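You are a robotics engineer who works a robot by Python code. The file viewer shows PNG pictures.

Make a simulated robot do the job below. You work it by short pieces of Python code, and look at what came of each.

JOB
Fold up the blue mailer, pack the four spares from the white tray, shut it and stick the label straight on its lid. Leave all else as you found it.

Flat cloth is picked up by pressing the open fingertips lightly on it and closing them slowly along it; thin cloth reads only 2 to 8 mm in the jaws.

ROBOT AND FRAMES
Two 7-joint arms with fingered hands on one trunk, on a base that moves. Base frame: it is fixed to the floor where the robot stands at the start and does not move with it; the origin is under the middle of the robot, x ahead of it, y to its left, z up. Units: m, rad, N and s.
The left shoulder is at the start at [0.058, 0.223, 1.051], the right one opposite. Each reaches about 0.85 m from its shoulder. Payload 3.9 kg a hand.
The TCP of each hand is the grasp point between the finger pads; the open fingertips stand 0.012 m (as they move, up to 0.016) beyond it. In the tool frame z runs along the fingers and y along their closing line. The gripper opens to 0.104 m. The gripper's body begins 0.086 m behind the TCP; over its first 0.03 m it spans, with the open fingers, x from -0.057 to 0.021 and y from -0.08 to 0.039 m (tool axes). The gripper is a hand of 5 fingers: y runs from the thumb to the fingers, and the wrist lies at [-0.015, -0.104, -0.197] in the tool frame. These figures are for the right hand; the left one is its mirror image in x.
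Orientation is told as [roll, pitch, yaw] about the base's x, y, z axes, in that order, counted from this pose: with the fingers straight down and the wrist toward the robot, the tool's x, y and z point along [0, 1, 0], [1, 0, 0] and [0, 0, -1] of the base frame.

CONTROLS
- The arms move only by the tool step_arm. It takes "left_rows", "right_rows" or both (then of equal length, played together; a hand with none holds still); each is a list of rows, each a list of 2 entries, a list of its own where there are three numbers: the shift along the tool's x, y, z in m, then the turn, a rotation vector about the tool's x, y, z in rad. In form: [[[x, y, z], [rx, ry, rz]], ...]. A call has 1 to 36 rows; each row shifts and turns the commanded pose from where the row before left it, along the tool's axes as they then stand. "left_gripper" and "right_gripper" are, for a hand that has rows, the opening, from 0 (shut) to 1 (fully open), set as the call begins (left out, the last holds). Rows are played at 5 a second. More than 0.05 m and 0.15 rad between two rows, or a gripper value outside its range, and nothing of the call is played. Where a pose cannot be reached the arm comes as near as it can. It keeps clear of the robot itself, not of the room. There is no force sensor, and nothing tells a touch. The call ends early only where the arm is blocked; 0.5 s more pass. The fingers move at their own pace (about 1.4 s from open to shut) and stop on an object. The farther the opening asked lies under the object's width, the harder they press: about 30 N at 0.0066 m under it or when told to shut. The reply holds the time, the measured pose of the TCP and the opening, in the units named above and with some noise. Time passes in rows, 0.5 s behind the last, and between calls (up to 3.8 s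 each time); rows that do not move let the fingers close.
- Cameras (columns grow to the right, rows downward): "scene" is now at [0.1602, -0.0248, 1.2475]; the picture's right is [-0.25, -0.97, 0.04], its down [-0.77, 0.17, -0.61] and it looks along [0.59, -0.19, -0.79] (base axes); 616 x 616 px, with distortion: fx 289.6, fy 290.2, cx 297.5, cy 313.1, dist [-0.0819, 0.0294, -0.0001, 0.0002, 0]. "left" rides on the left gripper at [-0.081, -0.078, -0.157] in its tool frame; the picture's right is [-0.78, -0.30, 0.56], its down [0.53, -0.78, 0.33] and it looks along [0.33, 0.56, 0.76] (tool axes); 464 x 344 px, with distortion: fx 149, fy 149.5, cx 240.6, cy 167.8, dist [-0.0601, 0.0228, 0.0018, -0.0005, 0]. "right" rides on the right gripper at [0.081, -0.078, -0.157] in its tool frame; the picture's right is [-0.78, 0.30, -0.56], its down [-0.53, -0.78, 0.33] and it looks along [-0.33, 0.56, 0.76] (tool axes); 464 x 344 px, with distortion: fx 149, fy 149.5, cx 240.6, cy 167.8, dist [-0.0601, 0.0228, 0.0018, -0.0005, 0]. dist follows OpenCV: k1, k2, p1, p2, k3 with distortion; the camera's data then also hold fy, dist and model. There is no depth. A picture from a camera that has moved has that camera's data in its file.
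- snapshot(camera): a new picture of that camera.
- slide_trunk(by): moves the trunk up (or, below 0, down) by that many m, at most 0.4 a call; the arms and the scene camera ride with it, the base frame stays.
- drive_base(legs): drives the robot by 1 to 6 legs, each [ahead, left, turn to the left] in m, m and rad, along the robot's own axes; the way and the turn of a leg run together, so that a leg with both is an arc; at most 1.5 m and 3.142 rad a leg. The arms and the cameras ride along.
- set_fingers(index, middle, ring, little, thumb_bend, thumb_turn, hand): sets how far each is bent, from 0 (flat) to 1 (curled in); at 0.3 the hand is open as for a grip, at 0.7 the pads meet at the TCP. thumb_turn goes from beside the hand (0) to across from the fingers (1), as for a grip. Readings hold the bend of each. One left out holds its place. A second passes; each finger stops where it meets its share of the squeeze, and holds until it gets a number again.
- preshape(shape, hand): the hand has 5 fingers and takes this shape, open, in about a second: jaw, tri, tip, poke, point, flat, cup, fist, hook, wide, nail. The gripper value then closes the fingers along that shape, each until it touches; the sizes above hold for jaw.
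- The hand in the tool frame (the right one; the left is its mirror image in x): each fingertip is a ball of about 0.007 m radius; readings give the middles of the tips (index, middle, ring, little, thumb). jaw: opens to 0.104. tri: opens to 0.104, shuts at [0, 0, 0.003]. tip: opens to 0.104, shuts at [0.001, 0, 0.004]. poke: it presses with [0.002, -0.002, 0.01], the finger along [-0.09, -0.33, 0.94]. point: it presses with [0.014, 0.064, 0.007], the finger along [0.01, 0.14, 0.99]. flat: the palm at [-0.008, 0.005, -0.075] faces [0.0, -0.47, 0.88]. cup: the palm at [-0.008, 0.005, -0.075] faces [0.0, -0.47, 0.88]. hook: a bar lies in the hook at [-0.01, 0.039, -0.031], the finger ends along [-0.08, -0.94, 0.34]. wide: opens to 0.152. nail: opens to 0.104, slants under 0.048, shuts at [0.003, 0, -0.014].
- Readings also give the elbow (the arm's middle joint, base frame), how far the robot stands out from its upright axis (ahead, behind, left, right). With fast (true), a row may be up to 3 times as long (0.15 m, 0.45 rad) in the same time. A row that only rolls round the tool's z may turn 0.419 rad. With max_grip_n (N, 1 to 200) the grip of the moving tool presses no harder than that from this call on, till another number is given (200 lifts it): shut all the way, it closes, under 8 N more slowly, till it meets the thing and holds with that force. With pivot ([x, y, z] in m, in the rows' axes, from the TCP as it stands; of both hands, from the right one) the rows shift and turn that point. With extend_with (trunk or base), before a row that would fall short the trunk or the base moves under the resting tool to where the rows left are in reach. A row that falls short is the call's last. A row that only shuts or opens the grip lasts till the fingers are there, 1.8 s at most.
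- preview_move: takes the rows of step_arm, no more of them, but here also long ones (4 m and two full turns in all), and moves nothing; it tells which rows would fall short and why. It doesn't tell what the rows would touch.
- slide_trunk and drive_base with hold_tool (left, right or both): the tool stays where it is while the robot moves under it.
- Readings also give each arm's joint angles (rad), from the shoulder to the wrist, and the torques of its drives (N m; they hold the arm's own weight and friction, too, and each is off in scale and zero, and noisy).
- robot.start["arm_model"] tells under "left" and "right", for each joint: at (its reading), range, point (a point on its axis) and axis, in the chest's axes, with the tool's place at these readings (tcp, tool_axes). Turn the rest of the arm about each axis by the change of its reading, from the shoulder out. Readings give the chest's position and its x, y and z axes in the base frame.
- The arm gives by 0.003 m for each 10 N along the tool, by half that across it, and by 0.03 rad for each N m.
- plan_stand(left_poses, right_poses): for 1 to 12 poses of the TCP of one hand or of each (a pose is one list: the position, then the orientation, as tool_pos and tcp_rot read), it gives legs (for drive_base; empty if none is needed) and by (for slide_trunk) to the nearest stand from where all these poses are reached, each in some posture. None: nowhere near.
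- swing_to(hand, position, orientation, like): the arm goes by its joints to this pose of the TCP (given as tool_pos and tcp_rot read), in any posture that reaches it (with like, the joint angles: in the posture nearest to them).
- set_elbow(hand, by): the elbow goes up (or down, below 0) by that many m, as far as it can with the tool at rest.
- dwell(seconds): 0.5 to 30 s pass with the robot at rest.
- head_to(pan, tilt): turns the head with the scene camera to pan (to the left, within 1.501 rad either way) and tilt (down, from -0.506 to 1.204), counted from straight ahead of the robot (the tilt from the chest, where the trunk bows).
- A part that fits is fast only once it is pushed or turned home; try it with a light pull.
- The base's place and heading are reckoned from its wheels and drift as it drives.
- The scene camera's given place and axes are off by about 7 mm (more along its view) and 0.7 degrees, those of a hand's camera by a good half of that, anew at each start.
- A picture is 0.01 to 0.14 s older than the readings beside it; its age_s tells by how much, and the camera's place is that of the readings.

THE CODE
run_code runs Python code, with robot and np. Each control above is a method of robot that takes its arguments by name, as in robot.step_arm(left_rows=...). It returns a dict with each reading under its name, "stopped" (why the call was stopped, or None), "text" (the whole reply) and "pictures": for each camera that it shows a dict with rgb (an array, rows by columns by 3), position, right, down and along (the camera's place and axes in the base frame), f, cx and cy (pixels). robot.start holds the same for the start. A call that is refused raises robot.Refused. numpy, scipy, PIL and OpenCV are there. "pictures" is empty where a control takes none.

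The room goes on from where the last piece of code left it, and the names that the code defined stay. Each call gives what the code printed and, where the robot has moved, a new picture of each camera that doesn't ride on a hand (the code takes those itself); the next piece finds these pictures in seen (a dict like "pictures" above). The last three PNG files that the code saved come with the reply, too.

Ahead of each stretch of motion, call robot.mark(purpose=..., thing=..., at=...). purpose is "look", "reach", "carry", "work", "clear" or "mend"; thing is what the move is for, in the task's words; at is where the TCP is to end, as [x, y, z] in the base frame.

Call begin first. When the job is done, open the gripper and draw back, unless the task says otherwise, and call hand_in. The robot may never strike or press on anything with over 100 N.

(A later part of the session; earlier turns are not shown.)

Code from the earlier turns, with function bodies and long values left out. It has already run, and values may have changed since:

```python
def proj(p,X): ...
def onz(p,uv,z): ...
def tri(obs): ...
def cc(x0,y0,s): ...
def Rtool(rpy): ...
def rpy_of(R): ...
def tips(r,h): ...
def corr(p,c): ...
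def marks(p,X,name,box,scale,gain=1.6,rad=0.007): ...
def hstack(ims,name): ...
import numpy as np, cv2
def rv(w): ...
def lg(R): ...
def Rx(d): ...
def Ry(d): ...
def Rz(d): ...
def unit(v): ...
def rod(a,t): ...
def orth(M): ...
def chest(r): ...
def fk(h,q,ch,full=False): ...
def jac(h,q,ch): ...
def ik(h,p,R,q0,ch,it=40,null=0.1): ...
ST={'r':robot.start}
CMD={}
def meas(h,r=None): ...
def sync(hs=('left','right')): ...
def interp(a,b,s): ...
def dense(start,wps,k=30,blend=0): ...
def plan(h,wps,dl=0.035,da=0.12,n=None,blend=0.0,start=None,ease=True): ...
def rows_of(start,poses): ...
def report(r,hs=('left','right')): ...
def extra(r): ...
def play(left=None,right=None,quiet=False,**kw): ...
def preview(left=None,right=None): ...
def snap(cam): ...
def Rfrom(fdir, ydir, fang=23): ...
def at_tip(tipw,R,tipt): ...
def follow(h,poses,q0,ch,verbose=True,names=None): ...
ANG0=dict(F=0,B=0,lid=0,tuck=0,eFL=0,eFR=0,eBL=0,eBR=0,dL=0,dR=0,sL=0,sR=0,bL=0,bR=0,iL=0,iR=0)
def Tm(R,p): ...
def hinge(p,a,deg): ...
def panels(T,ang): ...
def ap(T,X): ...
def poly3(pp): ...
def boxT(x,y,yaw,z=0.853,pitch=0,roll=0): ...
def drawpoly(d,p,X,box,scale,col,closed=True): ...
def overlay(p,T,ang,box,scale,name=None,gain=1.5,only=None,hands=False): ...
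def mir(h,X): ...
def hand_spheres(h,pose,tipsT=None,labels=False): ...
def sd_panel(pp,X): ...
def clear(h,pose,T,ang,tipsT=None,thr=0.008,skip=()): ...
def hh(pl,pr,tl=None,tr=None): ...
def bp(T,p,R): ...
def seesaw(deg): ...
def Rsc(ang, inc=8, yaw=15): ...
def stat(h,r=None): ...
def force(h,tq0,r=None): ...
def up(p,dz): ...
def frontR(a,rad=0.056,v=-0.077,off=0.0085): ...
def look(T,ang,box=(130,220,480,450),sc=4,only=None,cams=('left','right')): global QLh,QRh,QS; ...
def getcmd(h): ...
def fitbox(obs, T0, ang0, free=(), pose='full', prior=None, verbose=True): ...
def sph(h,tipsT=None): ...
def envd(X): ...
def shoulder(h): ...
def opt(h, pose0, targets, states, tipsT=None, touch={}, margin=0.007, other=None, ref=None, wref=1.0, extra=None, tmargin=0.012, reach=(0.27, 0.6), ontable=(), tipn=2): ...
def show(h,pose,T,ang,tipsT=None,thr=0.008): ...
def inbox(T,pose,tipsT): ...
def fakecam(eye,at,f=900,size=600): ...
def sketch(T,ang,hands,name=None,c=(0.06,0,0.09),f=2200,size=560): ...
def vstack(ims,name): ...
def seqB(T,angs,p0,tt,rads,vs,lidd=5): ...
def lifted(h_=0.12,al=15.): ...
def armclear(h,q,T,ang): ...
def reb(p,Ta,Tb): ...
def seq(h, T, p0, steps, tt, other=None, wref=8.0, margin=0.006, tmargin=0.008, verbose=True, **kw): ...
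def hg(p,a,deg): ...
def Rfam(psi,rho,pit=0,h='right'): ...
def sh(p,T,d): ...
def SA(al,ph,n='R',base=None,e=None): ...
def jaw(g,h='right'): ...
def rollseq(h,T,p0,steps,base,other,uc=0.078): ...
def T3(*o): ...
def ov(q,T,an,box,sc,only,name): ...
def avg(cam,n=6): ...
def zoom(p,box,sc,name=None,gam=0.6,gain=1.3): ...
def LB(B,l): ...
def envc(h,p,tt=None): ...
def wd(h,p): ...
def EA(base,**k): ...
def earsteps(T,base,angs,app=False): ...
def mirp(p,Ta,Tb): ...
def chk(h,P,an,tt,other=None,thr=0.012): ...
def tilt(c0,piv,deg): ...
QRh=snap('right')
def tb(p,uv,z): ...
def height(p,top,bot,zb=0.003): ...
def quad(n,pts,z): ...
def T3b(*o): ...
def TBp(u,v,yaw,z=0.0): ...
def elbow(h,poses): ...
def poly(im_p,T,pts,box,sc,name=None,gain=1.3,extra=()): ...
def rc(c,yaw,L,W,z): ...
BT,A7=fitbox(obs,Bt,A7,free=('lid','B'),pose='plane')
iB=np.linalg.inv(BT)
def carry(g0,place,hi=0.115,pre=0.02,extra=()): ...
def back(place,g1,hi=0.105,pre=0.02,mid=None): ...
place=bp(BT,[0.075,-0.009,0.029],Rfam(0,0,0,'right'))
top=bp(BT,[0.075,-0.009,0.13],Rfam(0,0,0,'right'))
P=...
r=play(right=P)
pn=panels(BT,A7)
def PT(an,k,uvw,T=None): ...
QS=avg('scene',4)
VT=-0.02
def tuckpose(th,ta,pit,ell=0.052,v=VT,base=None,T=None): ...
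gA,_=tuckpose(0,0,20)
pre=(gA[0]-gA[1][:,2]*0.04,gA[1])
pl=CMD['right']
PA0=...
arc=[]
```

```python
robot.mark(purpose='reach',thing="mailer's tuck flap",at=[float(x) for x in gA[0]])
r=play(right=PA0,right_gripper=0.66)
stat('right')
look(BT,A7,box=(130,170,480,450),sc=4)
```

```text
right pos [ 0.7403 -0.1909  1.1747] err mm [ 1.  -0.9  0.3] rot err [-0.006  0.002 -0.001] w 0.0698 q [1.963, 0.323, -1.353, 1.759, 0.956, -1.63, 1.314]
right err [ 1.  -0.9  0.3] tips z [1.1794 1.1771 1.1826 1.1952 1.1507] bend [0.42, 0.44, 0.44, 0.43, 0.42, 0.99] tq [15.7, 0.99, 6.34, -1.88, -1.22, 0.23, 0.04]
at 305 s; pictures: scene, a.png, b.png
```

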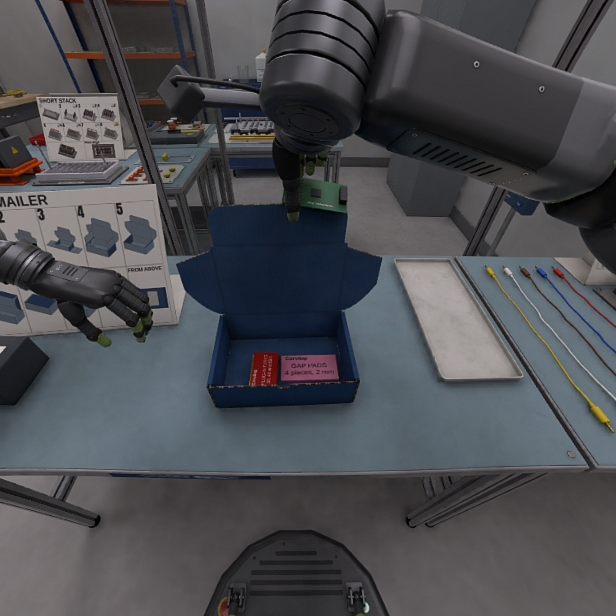

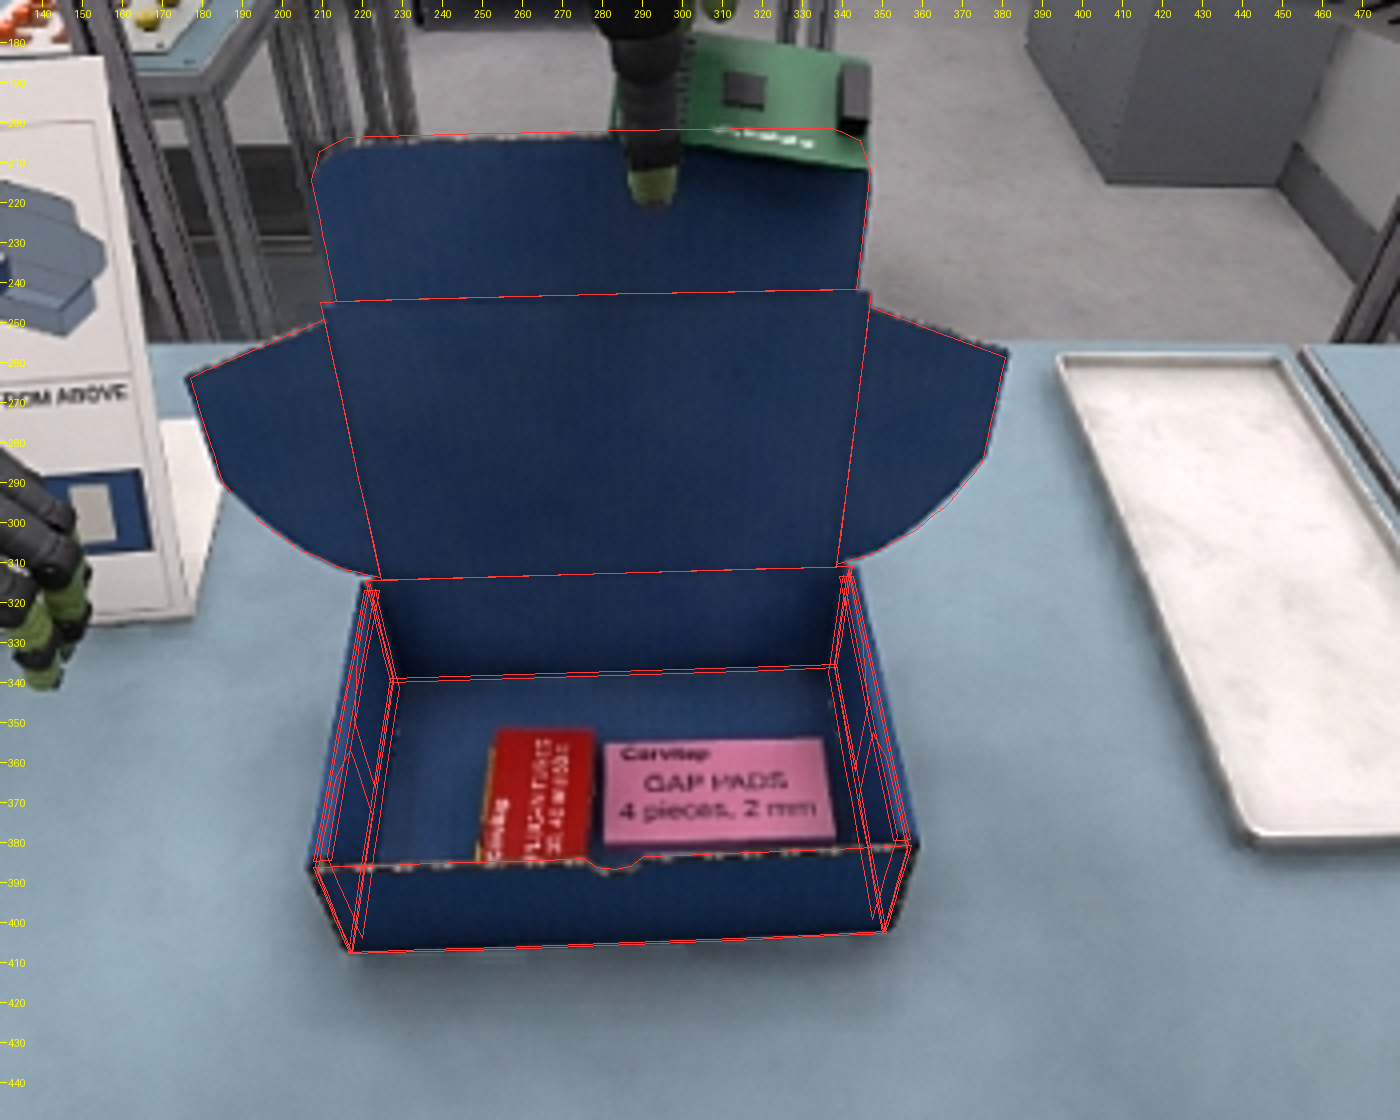

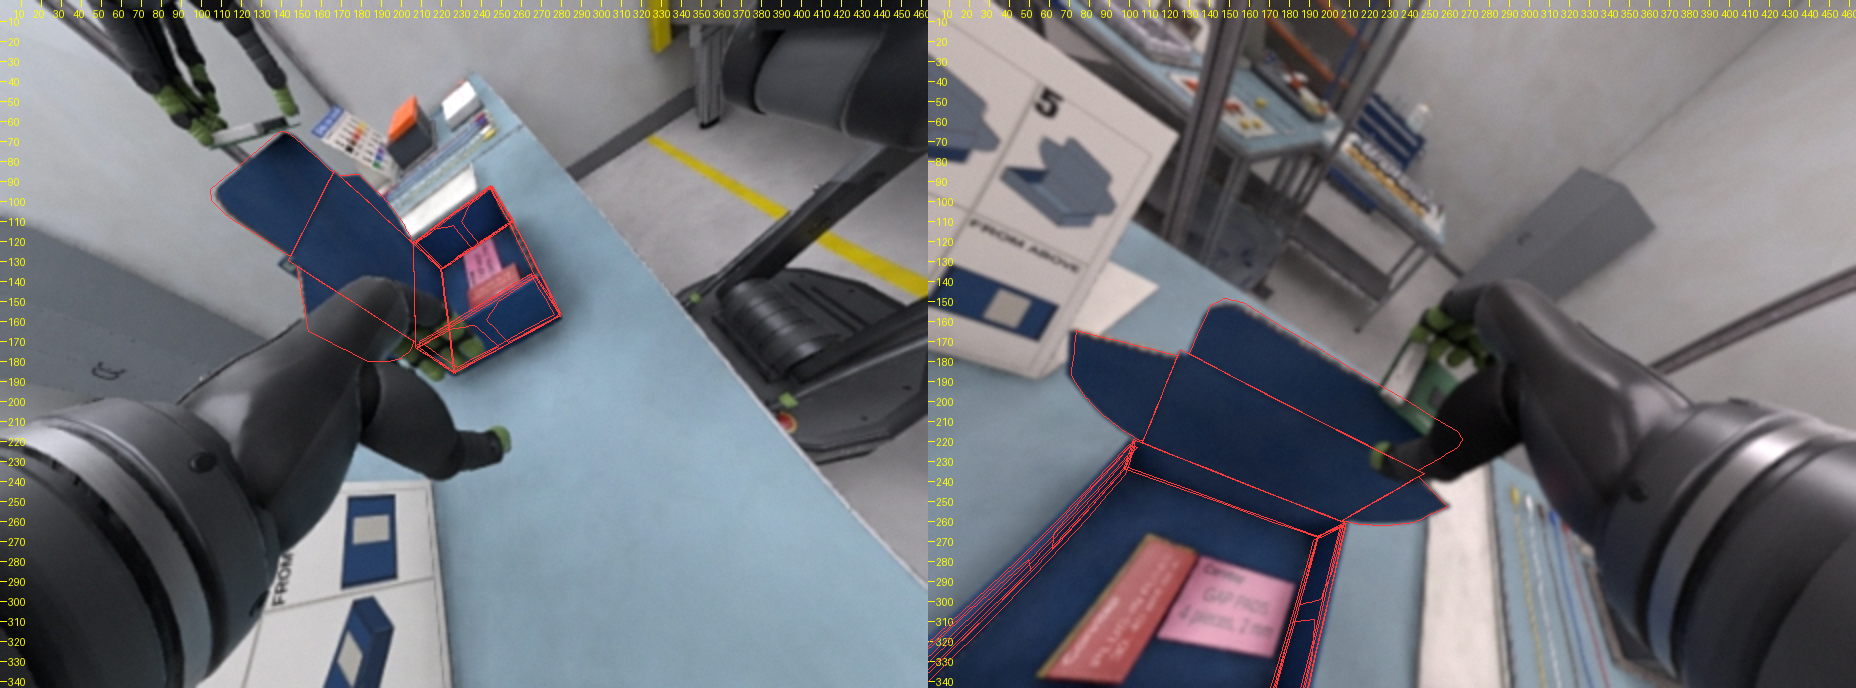

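```python
print(ST['r']['right_fingertips'],ST['r']['right_bend'])
Qr=avg('right',4);Ql=avg('left',4);S=avg('scene',4)
hstack([zoom(Qr,(200,135,310,245),8,None,gam=0.7,gain=1.3),zoom(Ql,(75,20,175,120),8,None,gam=0.7,gain=1.3)],'b.png')
zoom(S,(265,140,365,230),11,'a.png',gam=0.7,gain=1.2)
```

```text
[[0.0058, 0.044, 0.0034], [-0.0113, 0.0398, 0.0044], [-0.0281, 0.042, -0.0005], [-0.0421, 0.0441, -0.0131], [-0.0002, -0.0426, 0.0027]] [0.42, 0.44, 0.44, 0.43, 0.42, 0.99]
at 305 s; pictures: b.png, a.png
```

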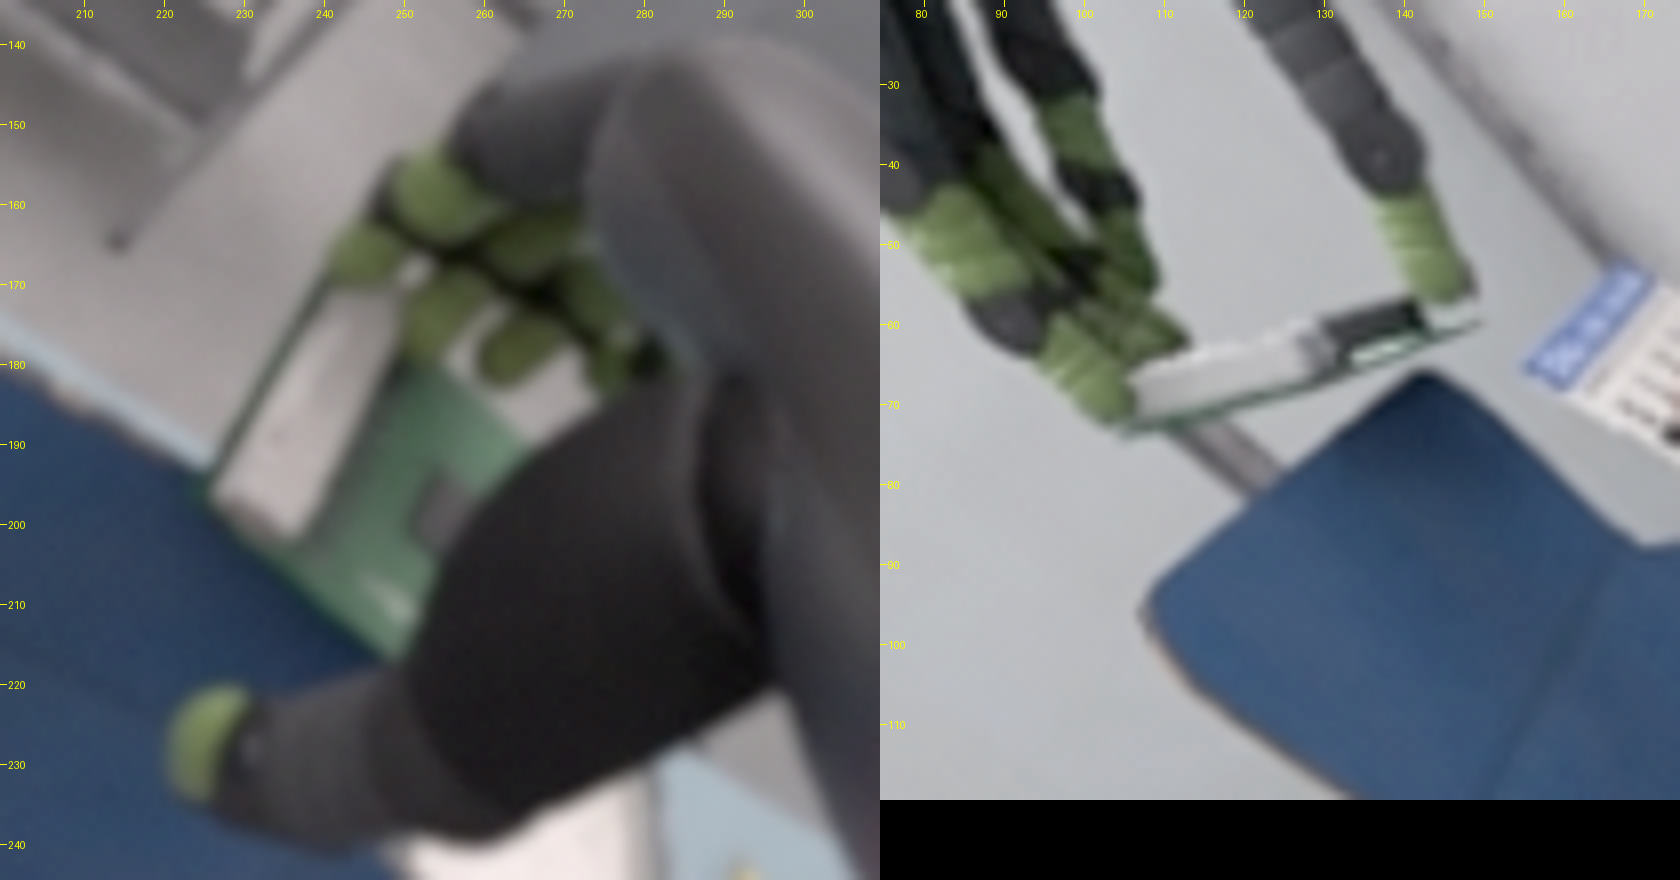

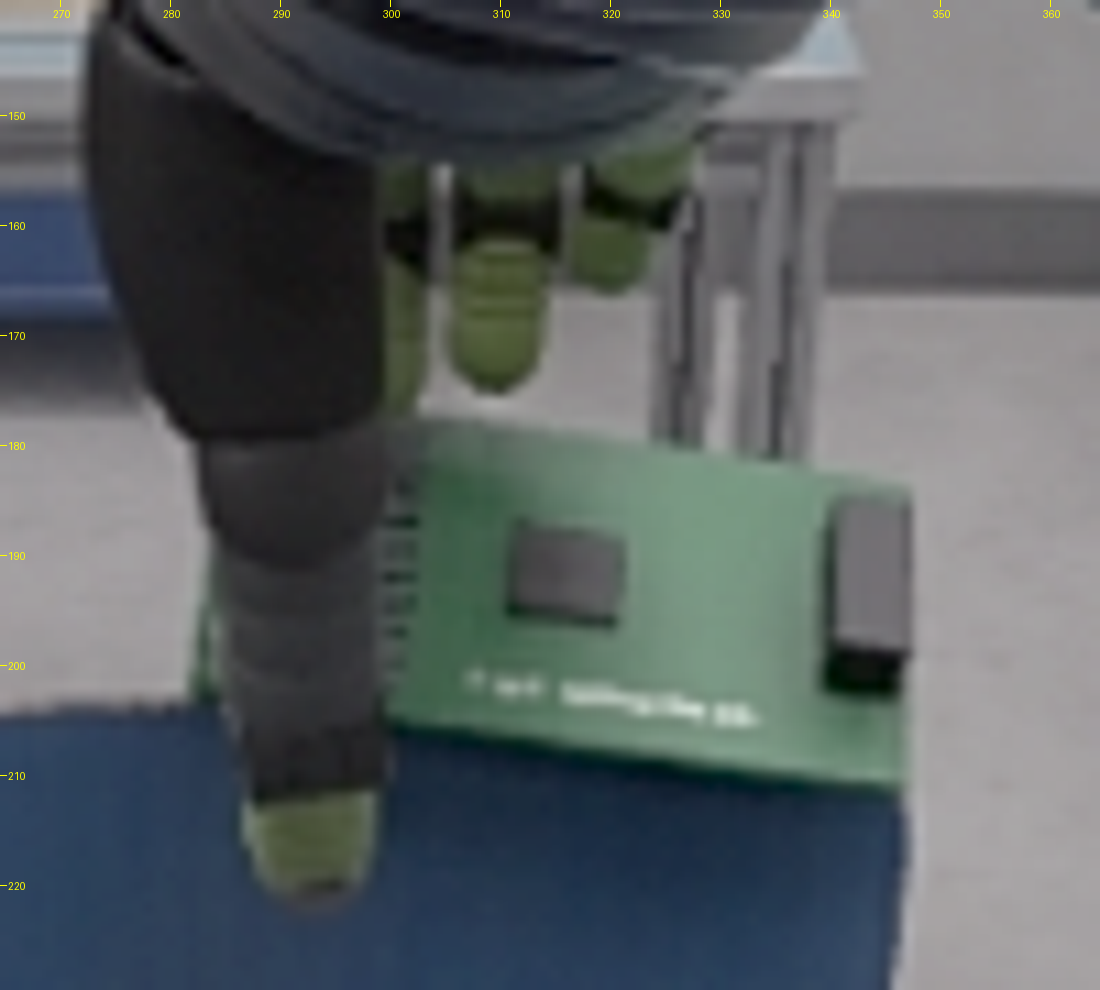

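```python
s=cc(265,140,11);qr=cc(200,135,8);ql=cc(75-110,20,8)
g=meas('right')
obs={'near-left':[(S,s(188,700)),(Qr,qr(200,490)),(Ql,ql(1305,385))],'near-right':[(S,s(905,790)),(Ql,ql(1482,320))],'conn near top L':[(Qr,qr(215,487)),(Ql,ql(1292,335))],'conn far top L':[(Qr,qr(335,285)),(Ql,ql(1128,372))],'block near top':[(S,s(905,645)),(Ql,ql(1412,300))],'chip':[(S,s(515,605)),(Qr,qr(415,520))]}
for k,o in obs.items():
    X,e=tri(o);print(k,'box',ap(iB,X).round(4),'tool',(g[1].T@(X-g[0])).round(4),np.abs(e).max().round(1))
print(ap(iB,PT(A7,'tuck',[0.456,-0.09,0])))
```

```text
near-left box [ 0.1597 -0.0073  0.3022] tool [ 0.0139 -0.0047  0.0186] 1.0
near-right box [ 0.1495 -0.1016  0.2904] tool [-0.0804 -0.0184  0.0268] 0.8
conn near top L box [ 0.1535 -0.0068  0.3106] tool [ 0.0143 -0.0077  0.0086] 1.2
conn far top L box [ 0.1932 -0.0128  0.3282] tool [0.0082 0.0356 0.0056] 1.2
block near top box [ 0.1613 -0.102   0.3049] tool [-0.0808 -0.0024  0.0171] 0.9
chip box [ 0.1778 -0.0516  0.3059] tool [-0.0304  0.0135  0.0215] 0.5
[ 0.1726 -0.09    0.2942]
at 305 s; pictures: none, as the robot has not moved
```

```python
place=bp(BT,[0.069,-0.017,0.0275],Rfam(6,0,0,'right'))
P=plan('right',[bp(BT,[0.125,VT,0.325],Rfam(0,0,20,'right')),bp(BT,[0.075,-0.018,0.30],Rfam(2,0,16,'right')),bp(BT,[0.069,-0.017,0.16],Rfam(6,0,3,'right')),up(place,0.025)],dl=0.028,blend=0.03)+plan('right',[place],dl=0.009,start=up(place,0.025))
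brd=np.array([[0.0139,-0.0047,0.02],[-0.0804,-0.0184,0.028],[-0.088,0.034,0.024],[0.008,0.046,0.016]])
for p in P: 
    X=ap(iB,p[0]+brd@p[1].T);print(ap(iB,p[0]).round(3),'board u',X[:,0].min().round(3),X[:,0].max().round(3),'v',X[:,1].min().round(3),'z',X[:,2].min().round(3),show('right',p,BT,A7,jaw(0.66,'right'),thr=0.015))
robot.mark(purpose='mend',thing='circuit board spare',at=[float(x) for x in place[0]])
r=play(right=P)
stat('right');print(r['right_fingertips'])
Qr=avg('right',4);zoom(Qr,(170,120,330,280),6,'b.png',gam=0.55,gain=1.5)
```

```text
[ 0.142 -0.02   0.323] board u 0.134 0.191 v -0.108 z 0.29 
[ 0.115 -0.019  0.318] board u 0.108 0.164 v -0.107 z 0.286 
[ 0.091 -0.019  0.306] board u 0.083 0.139 v -0.106 z 0.274 
[ 0.076 -0.018  0.284] board u 0.069 0.124 v -0.104 z 0.252 
[ 0.073 -0.018  0.256] board u 0.066 0.121 v -0.103 z 0.225 
[ 0.072 -0.017  0.229] board u 0.064 0.119 v -0.103 z 0.199 
[ 0.071 -0.017  0.202] board u 0.063 0.118 v -0.102 z 0.172 
[ 0.07  -0.017  0.174] board u 0.061 0.116 v -0.101 z 0.145 
[ 0.069 -0.017  0.147] board u 0.06 0.115 v -0.101 z 0.118 
[ 0.069 -0.017  0.12 ] board u 0.06 0.114 v -0.101 z 0.091 
[ 0.069 -0.017  0.092] board u 0.06 0.114 v -0.101 z 0.064 
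[ 0.069 -0.017  0.065] board u 0.059 0.114 v -0.101 z 0.037 
[ 0.069 -0.017  0.052] board u 0.059 0.114 v -0.101 z 0.024 
[ 0.069 -0.017  0.048] board u 0.059 0.114 v -0.101 z 0.02 
[ 0.069 -0.017  0.04 ] board u 0.059 0.114 v -0.101 z 0.012 F:t 15
[ 0.069 -0.017  0.031] board u 0.059 0.114 v -0.101 z 0.003 F:t 14
[ 0.069 -0.017  0.027] board u 0.059 0.114 v -0.101 z -0.001 F:t 14
right pos [ 0.6526 -0.2017  0.8805] err mm [ 0.4  0.9 -0.3] rot err [-0.003  0.001  0.001] w 0.0703 q [1.517, 0.386, -1.639, 2.016, 0.775, -1.482, 1.538]
right err [ 0.4  0.9 -0.3] tips z [0.8695 0.8692 0.874  0.8866 0.8709] bend [0.41, 0.46, 0.44, 0.43, 0.42, 0.99] tq [15.51, 0.25, 6.49, 0.62, -0.78, -0.01, -0.01]
[[0.0064, 0.0447, 0.0039], [-0.0107, 0.0388, 0.0043], [-0.0281, 0.042, -0.0005], [-0.0421, 0.0441, -0.0131], [-0.0002, -0.0426, 0.0027]]
at 309 s; pictures: scene, b.png
```

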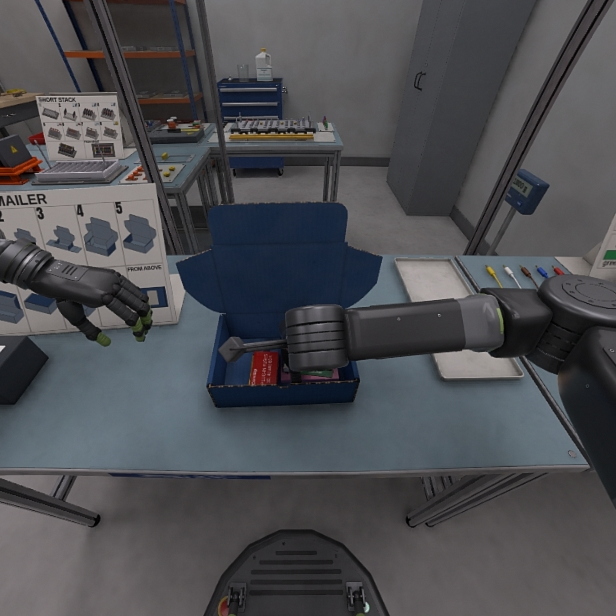

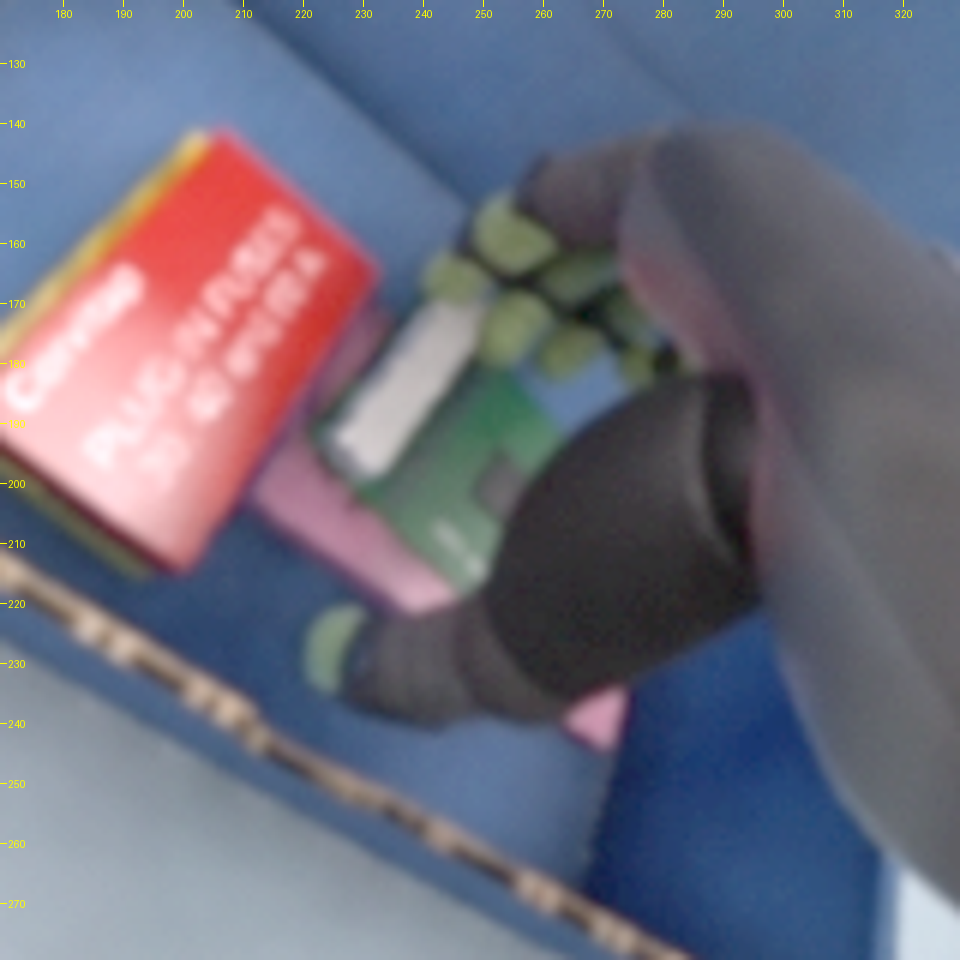

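```python
r=robot.set_fingers(hand='right',index=0.27);ST['r']=r
print(r['right_fingertips'],r['right_bend'])
Qr=avg('right',4);zoom(Qr,(170,120,330,280),6,'b.png',gam=0.55,gain=1.5)
```

```text
[[0.0067, 0.0558, 0.004], [-0.0064, 0.0413, 0.0044], [-0.0281, 0.042, -0.0005], [-0.0421, 0.0441, -0.0131], [-0.0002, -0.0426, 0.0027]] [0.32, 0.44, 0.44, 0.43, 0.42, 0.99]
at 310 s; pictures: scene, b.png
```

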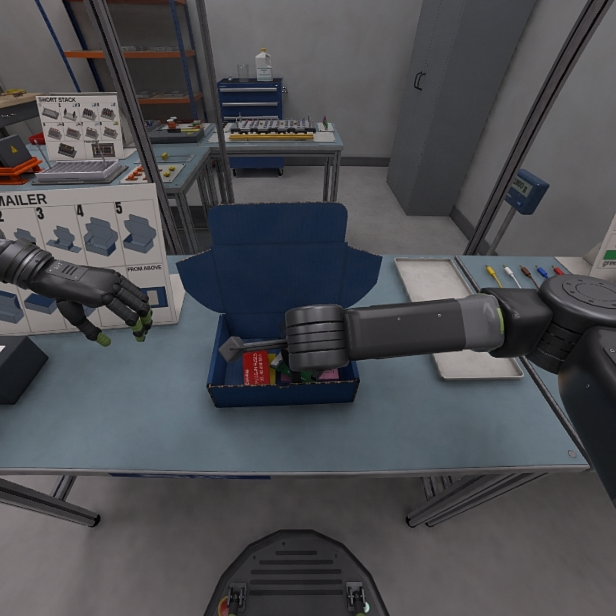

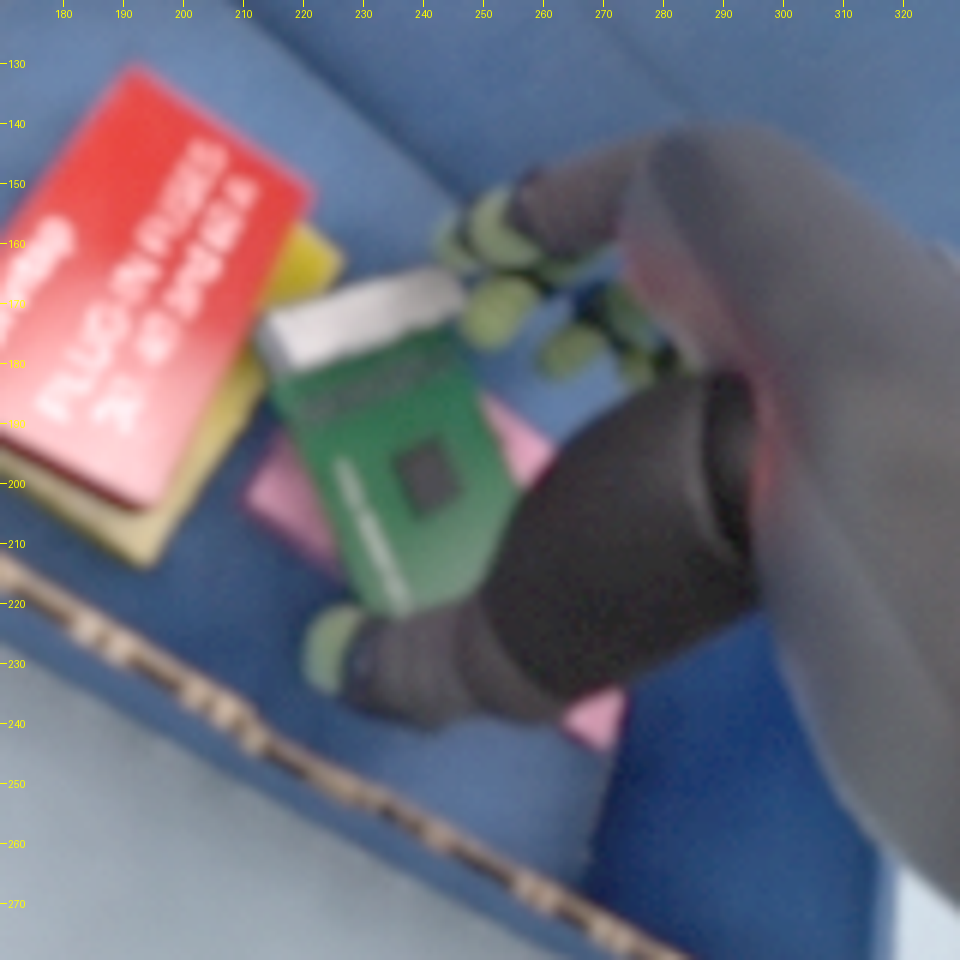

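```python
c=cc(170,120,6);g=meas('right')
def bx(p,uv,z): 
    X=onz(p,uv,BT[2,3]+z);return X
for k,uv,z in [('conn A',(258,315),0.025),('conn B',(295,368),0.025),('conn C',(465,318),0.025),('conn D',(435,265),0.025),('board edge1',(350,600),0.015),('board edge2',(520,490),0.015),('red far R',(315,190),0.025),('red near R',(150,505),0.025),('red far L',(135,62),0.025)]:
    X=bx(Qr,c(*uv),z);print(k,ap(iB,X).round(4),(g[1].T@(X-g[0])).round(4))
Ql=avg('left',4);S=avg('scene',4)
zoom(Ql,(205,95,275,165),12,'b.png',gam=0.55,gain=1.5)
zoom(S,(230,335,350,400),9,'a.png',gam=0.55,gain=1.5)
```

```text
conn A [0.0728 0.0287 0.025 ] [0.0444 0.0078 0.0024]
conn B [0.0682 0.0161 0.025 ] [0.0324 0.0019 0.0024]
conn C [ 0.107  -0.0138  0.025 ] [-0.0014  0.0373  0.0024]
conn D [ 0.1136 -0.0006  0.025 ] [0.0111 0.0453 0.0024]
board edge1 [ 0.038  -0.0223  0.015 ] [-0.0025 -0.0322  0.0126]
board edge2 [ 0.0845 -0.0516  0.015 ] [-0.0366  0.0109  0.0126]
red far R [0.1076 0.0337 0.025 ] [0.0457 0.0429 0.0023]
red near R [0.0284 0.026  0.025 ] [ 0.0465 -0.0366  0.0024]
red far L [0.103  0.0808 0.025 ] [0.0931 0.0433 0.0021]
at 310 s; pictures: b.png, a.png
```

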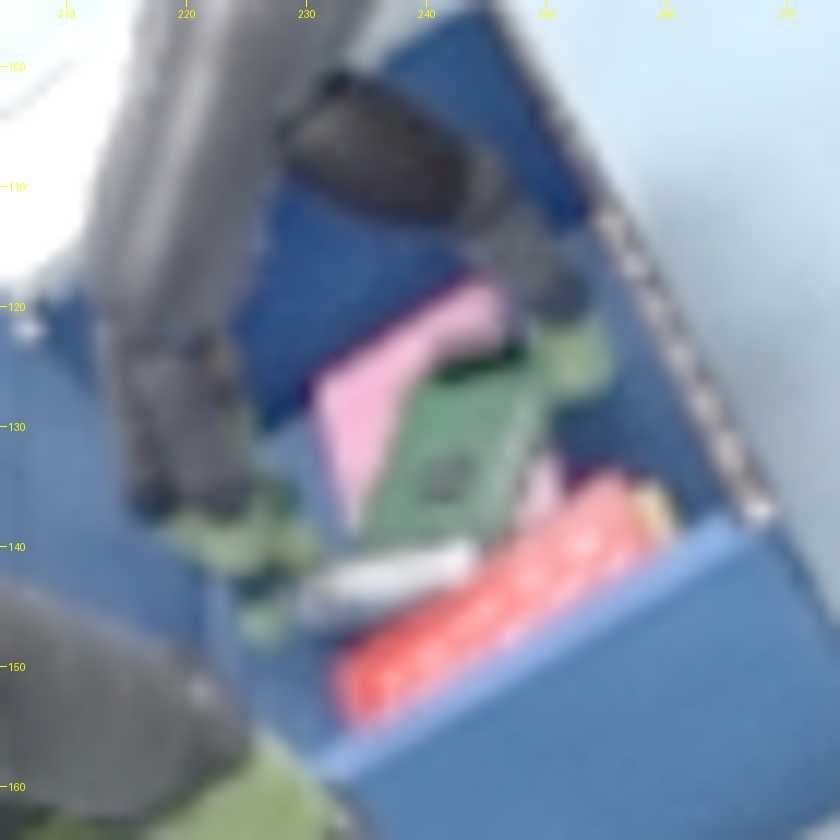

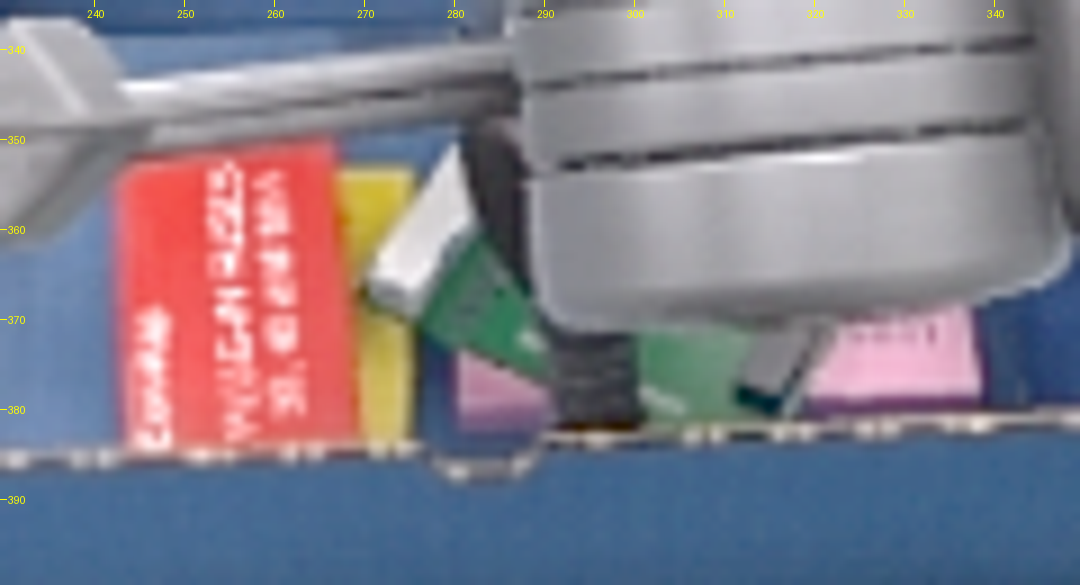

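```python
robot.mark(purpose='clear',thing='circuit board spare',at=[float(x) for x in ap(BT,[0.072,-0.015,0.11])])
r=robot.set_fingers(hand='right',index=0.32,middle=0.32);ST['r']=r
print(r['right_fingertips'],r['right_bend'])
r=play(right=plan('right',[bp(BT,[0.072,-0.015,0.11],Rfam(3,0,2,'right'))],dl=0.028))
look(BT,A7,box=(130,170,480,450),sc=4)
```

```text
[[0.0058, 0.0562, 0.0044], [-0.0106, 0.0561, 0.0034], [-0.0281, 0.042, -0.0005], [-0.0421, 0.0441, -0.0131], [-0.0002, -0.0426, 0.0027]] [0.32, 0.32, 0.44, 0.43, 0.42, 0.99]
right pos [ 0.6554 -0.2012  0.9631] err mm [ 0.6 -1.1 -0.2] rot err [-0.003 -0.003 -0.   ] w 0.0842 q [1.665, 0.367, -1.517, 2.04, 0.935, -1.614, 1.552]
at 313 s; pictures: scene, a.png, b.png
```

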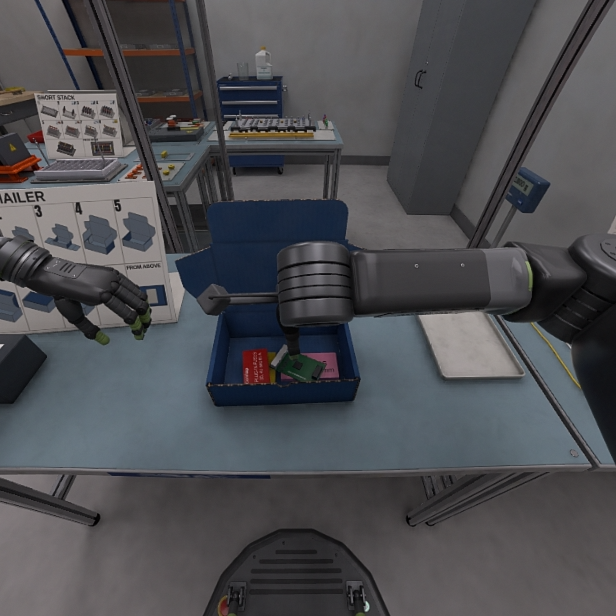

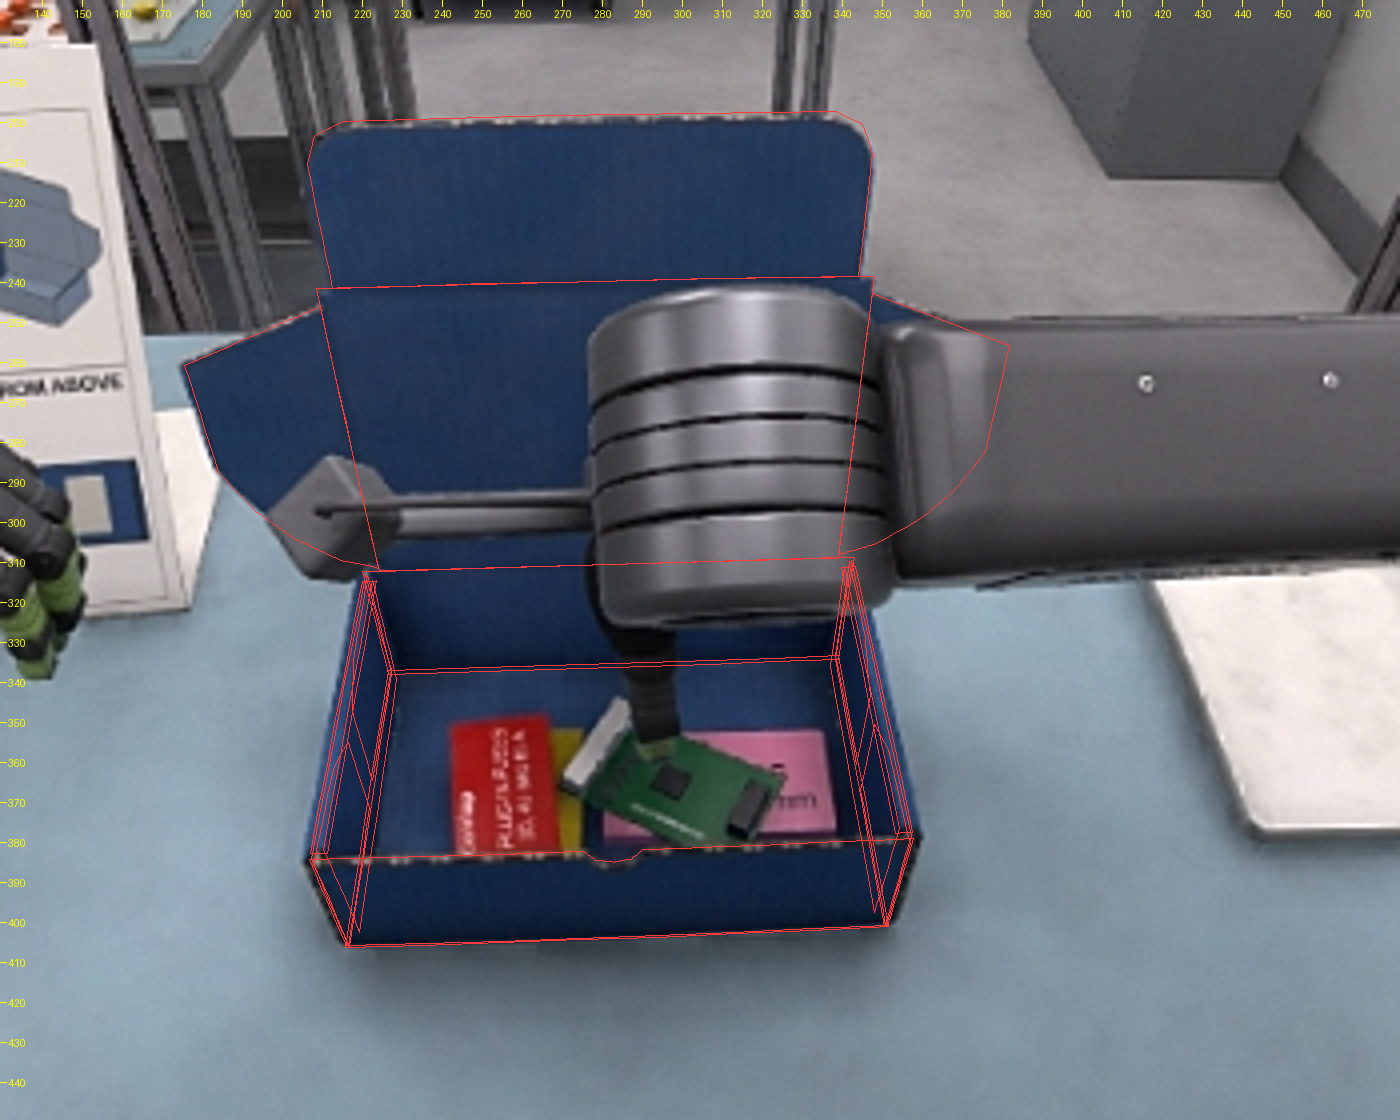

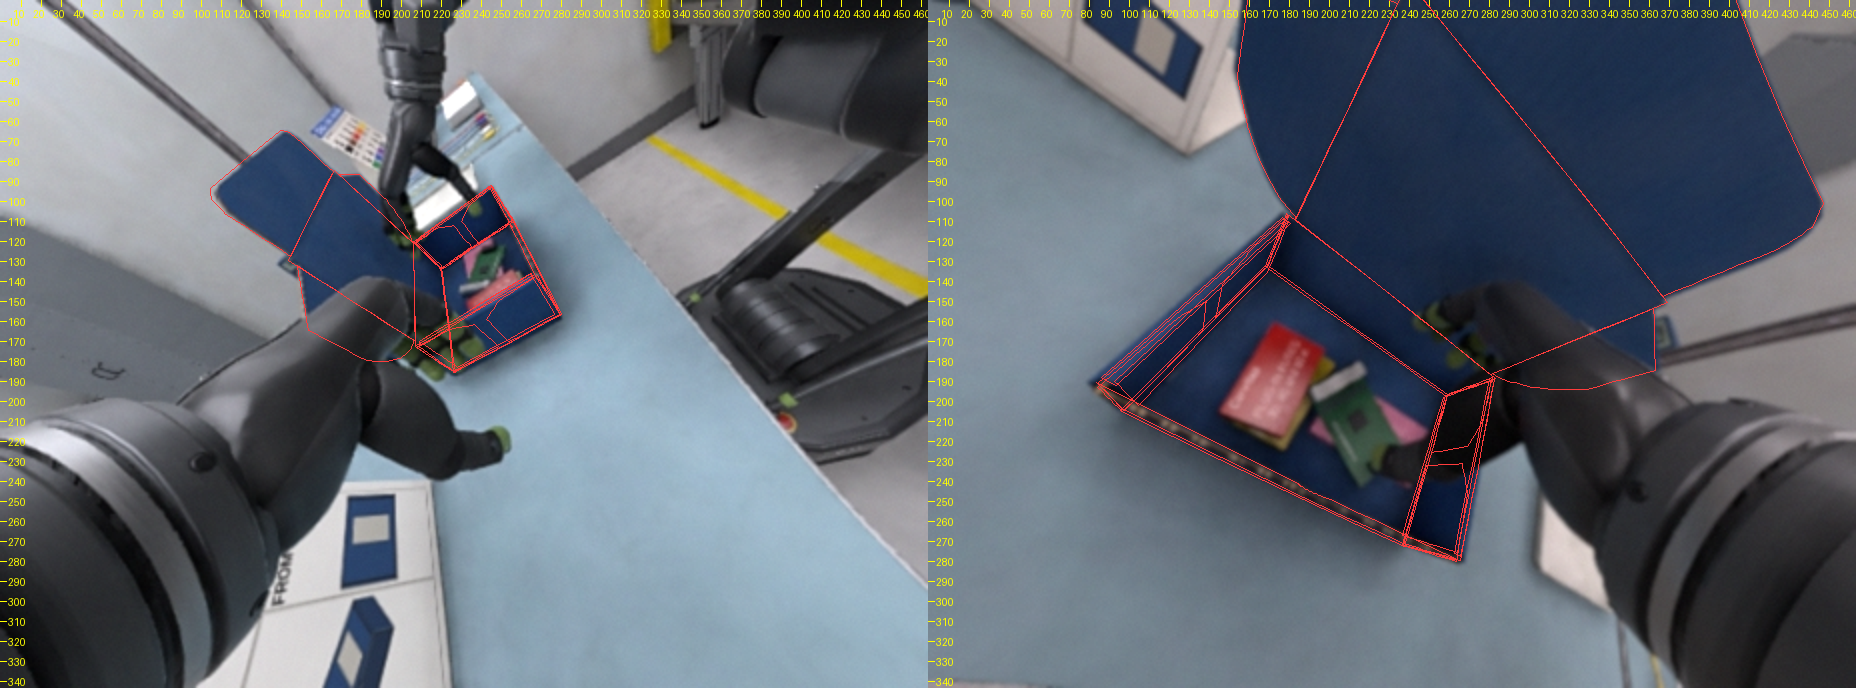

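```python
b2=cc(-464,0,2)
print('board near corner',ap(iB,onz(QRh,b2(1364,484),BT[2,3]+0.015)).round(4))
PA0=plan('right',[bp(BT,[0.075,-0.015,0.24],Rfam(0,0,14,'right')),bp(BT,[0.10,VT,0.315],Rfam(0,0,20,'right')),pre,gA],dl=0.035,blend=0.025)
chk('right',PA0,A7,jaw(0.55,'right'),thr=0.02)
robot.mark(purpose='reach',thing="mailer's tuck flap",at=[float(x) for x in gA[0]])
r=play(right=PA0,right_gripper=0.55)
r=play(right=[gA],right_gripper=0.0,max_grip_n=18)
stat('right');print(r['right_fingertips'])
look(BT,A7,box=(130,170,480,450),sc=4)
```

```text
board near corner [ 0.0279 -0.0547  0.015 ]
[ 0.072 -0.015  0.128] [-0. -4.  3.] 0.363  env 0.118 
[ 0.073 -0.015  0.161] [-0. -7.  2.] 0.359  env 0.149 
[ 0.074 -0.015  0.193] [ -0. -10.   1.] 0.358  env 0.18 
[ 0.075 -0.015  0.226] [ -0. -13.   0.] 0.359  env 0.211 
[ 0.081 -0.016  0.258] [ -0. -15.   0.] 0.366  env 0.231 
[ 0.091 -0.018  0.289] [ -0. -18.  -0.] 0.377  env 0.232 
[ 0.111 -0.02   0.314] [  0. -20.  -0.] 0.396  env 0.233 
[ 0.143 -0.02   0.318] [  0. -20.  -0.] 0.422  env 0.232 
[ 0.166 -0.02   0.297] [ -0. -20.   0.] 0.431  env 0.221 
[ 0.171 -0.02   0.284] [ -0. -20.   0.] 0.43  env 0.211 
right pos [ 0.7551 -0.1869  1.1369] err mm [2.3 0.7 0.1] rot err [0.    0.003 0.003] w 0.057 q [1.89, 0.326, -1.393, 1.77, 0.88, -1.583, 1.34]
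right pos [ 0.755  -0.188   1.1364] err mm [ 2.2 -0.4 -0.4] rot err [-0.003  0.005  0.006] w 0.0008 q [1.89, 0.328, -1.393, 1.77, 0.881, -1.58, 1.335]
right err [ 2.2 -0.4 -0.4] tips z [1.1273 1.1282 1.132  1.1427 1.124 ] bend [0.71, 0.71, 0.71, 0.7, 0.67, 1.0] tq [17.26, 0.74, 7.29, -1.94, -1.32, 0.38, 0.13]
[[0.0049, 0.0029, 0.0033], [-0.011, 0.0044, 0.0029], [-0.0272, 0.0043, -0.0012], [-0.0434, 0.0074, -0.0114], [-0.0006, -0.0098, 0.0022]]
at 318 s; pictures: scene, a.png, b.png
```

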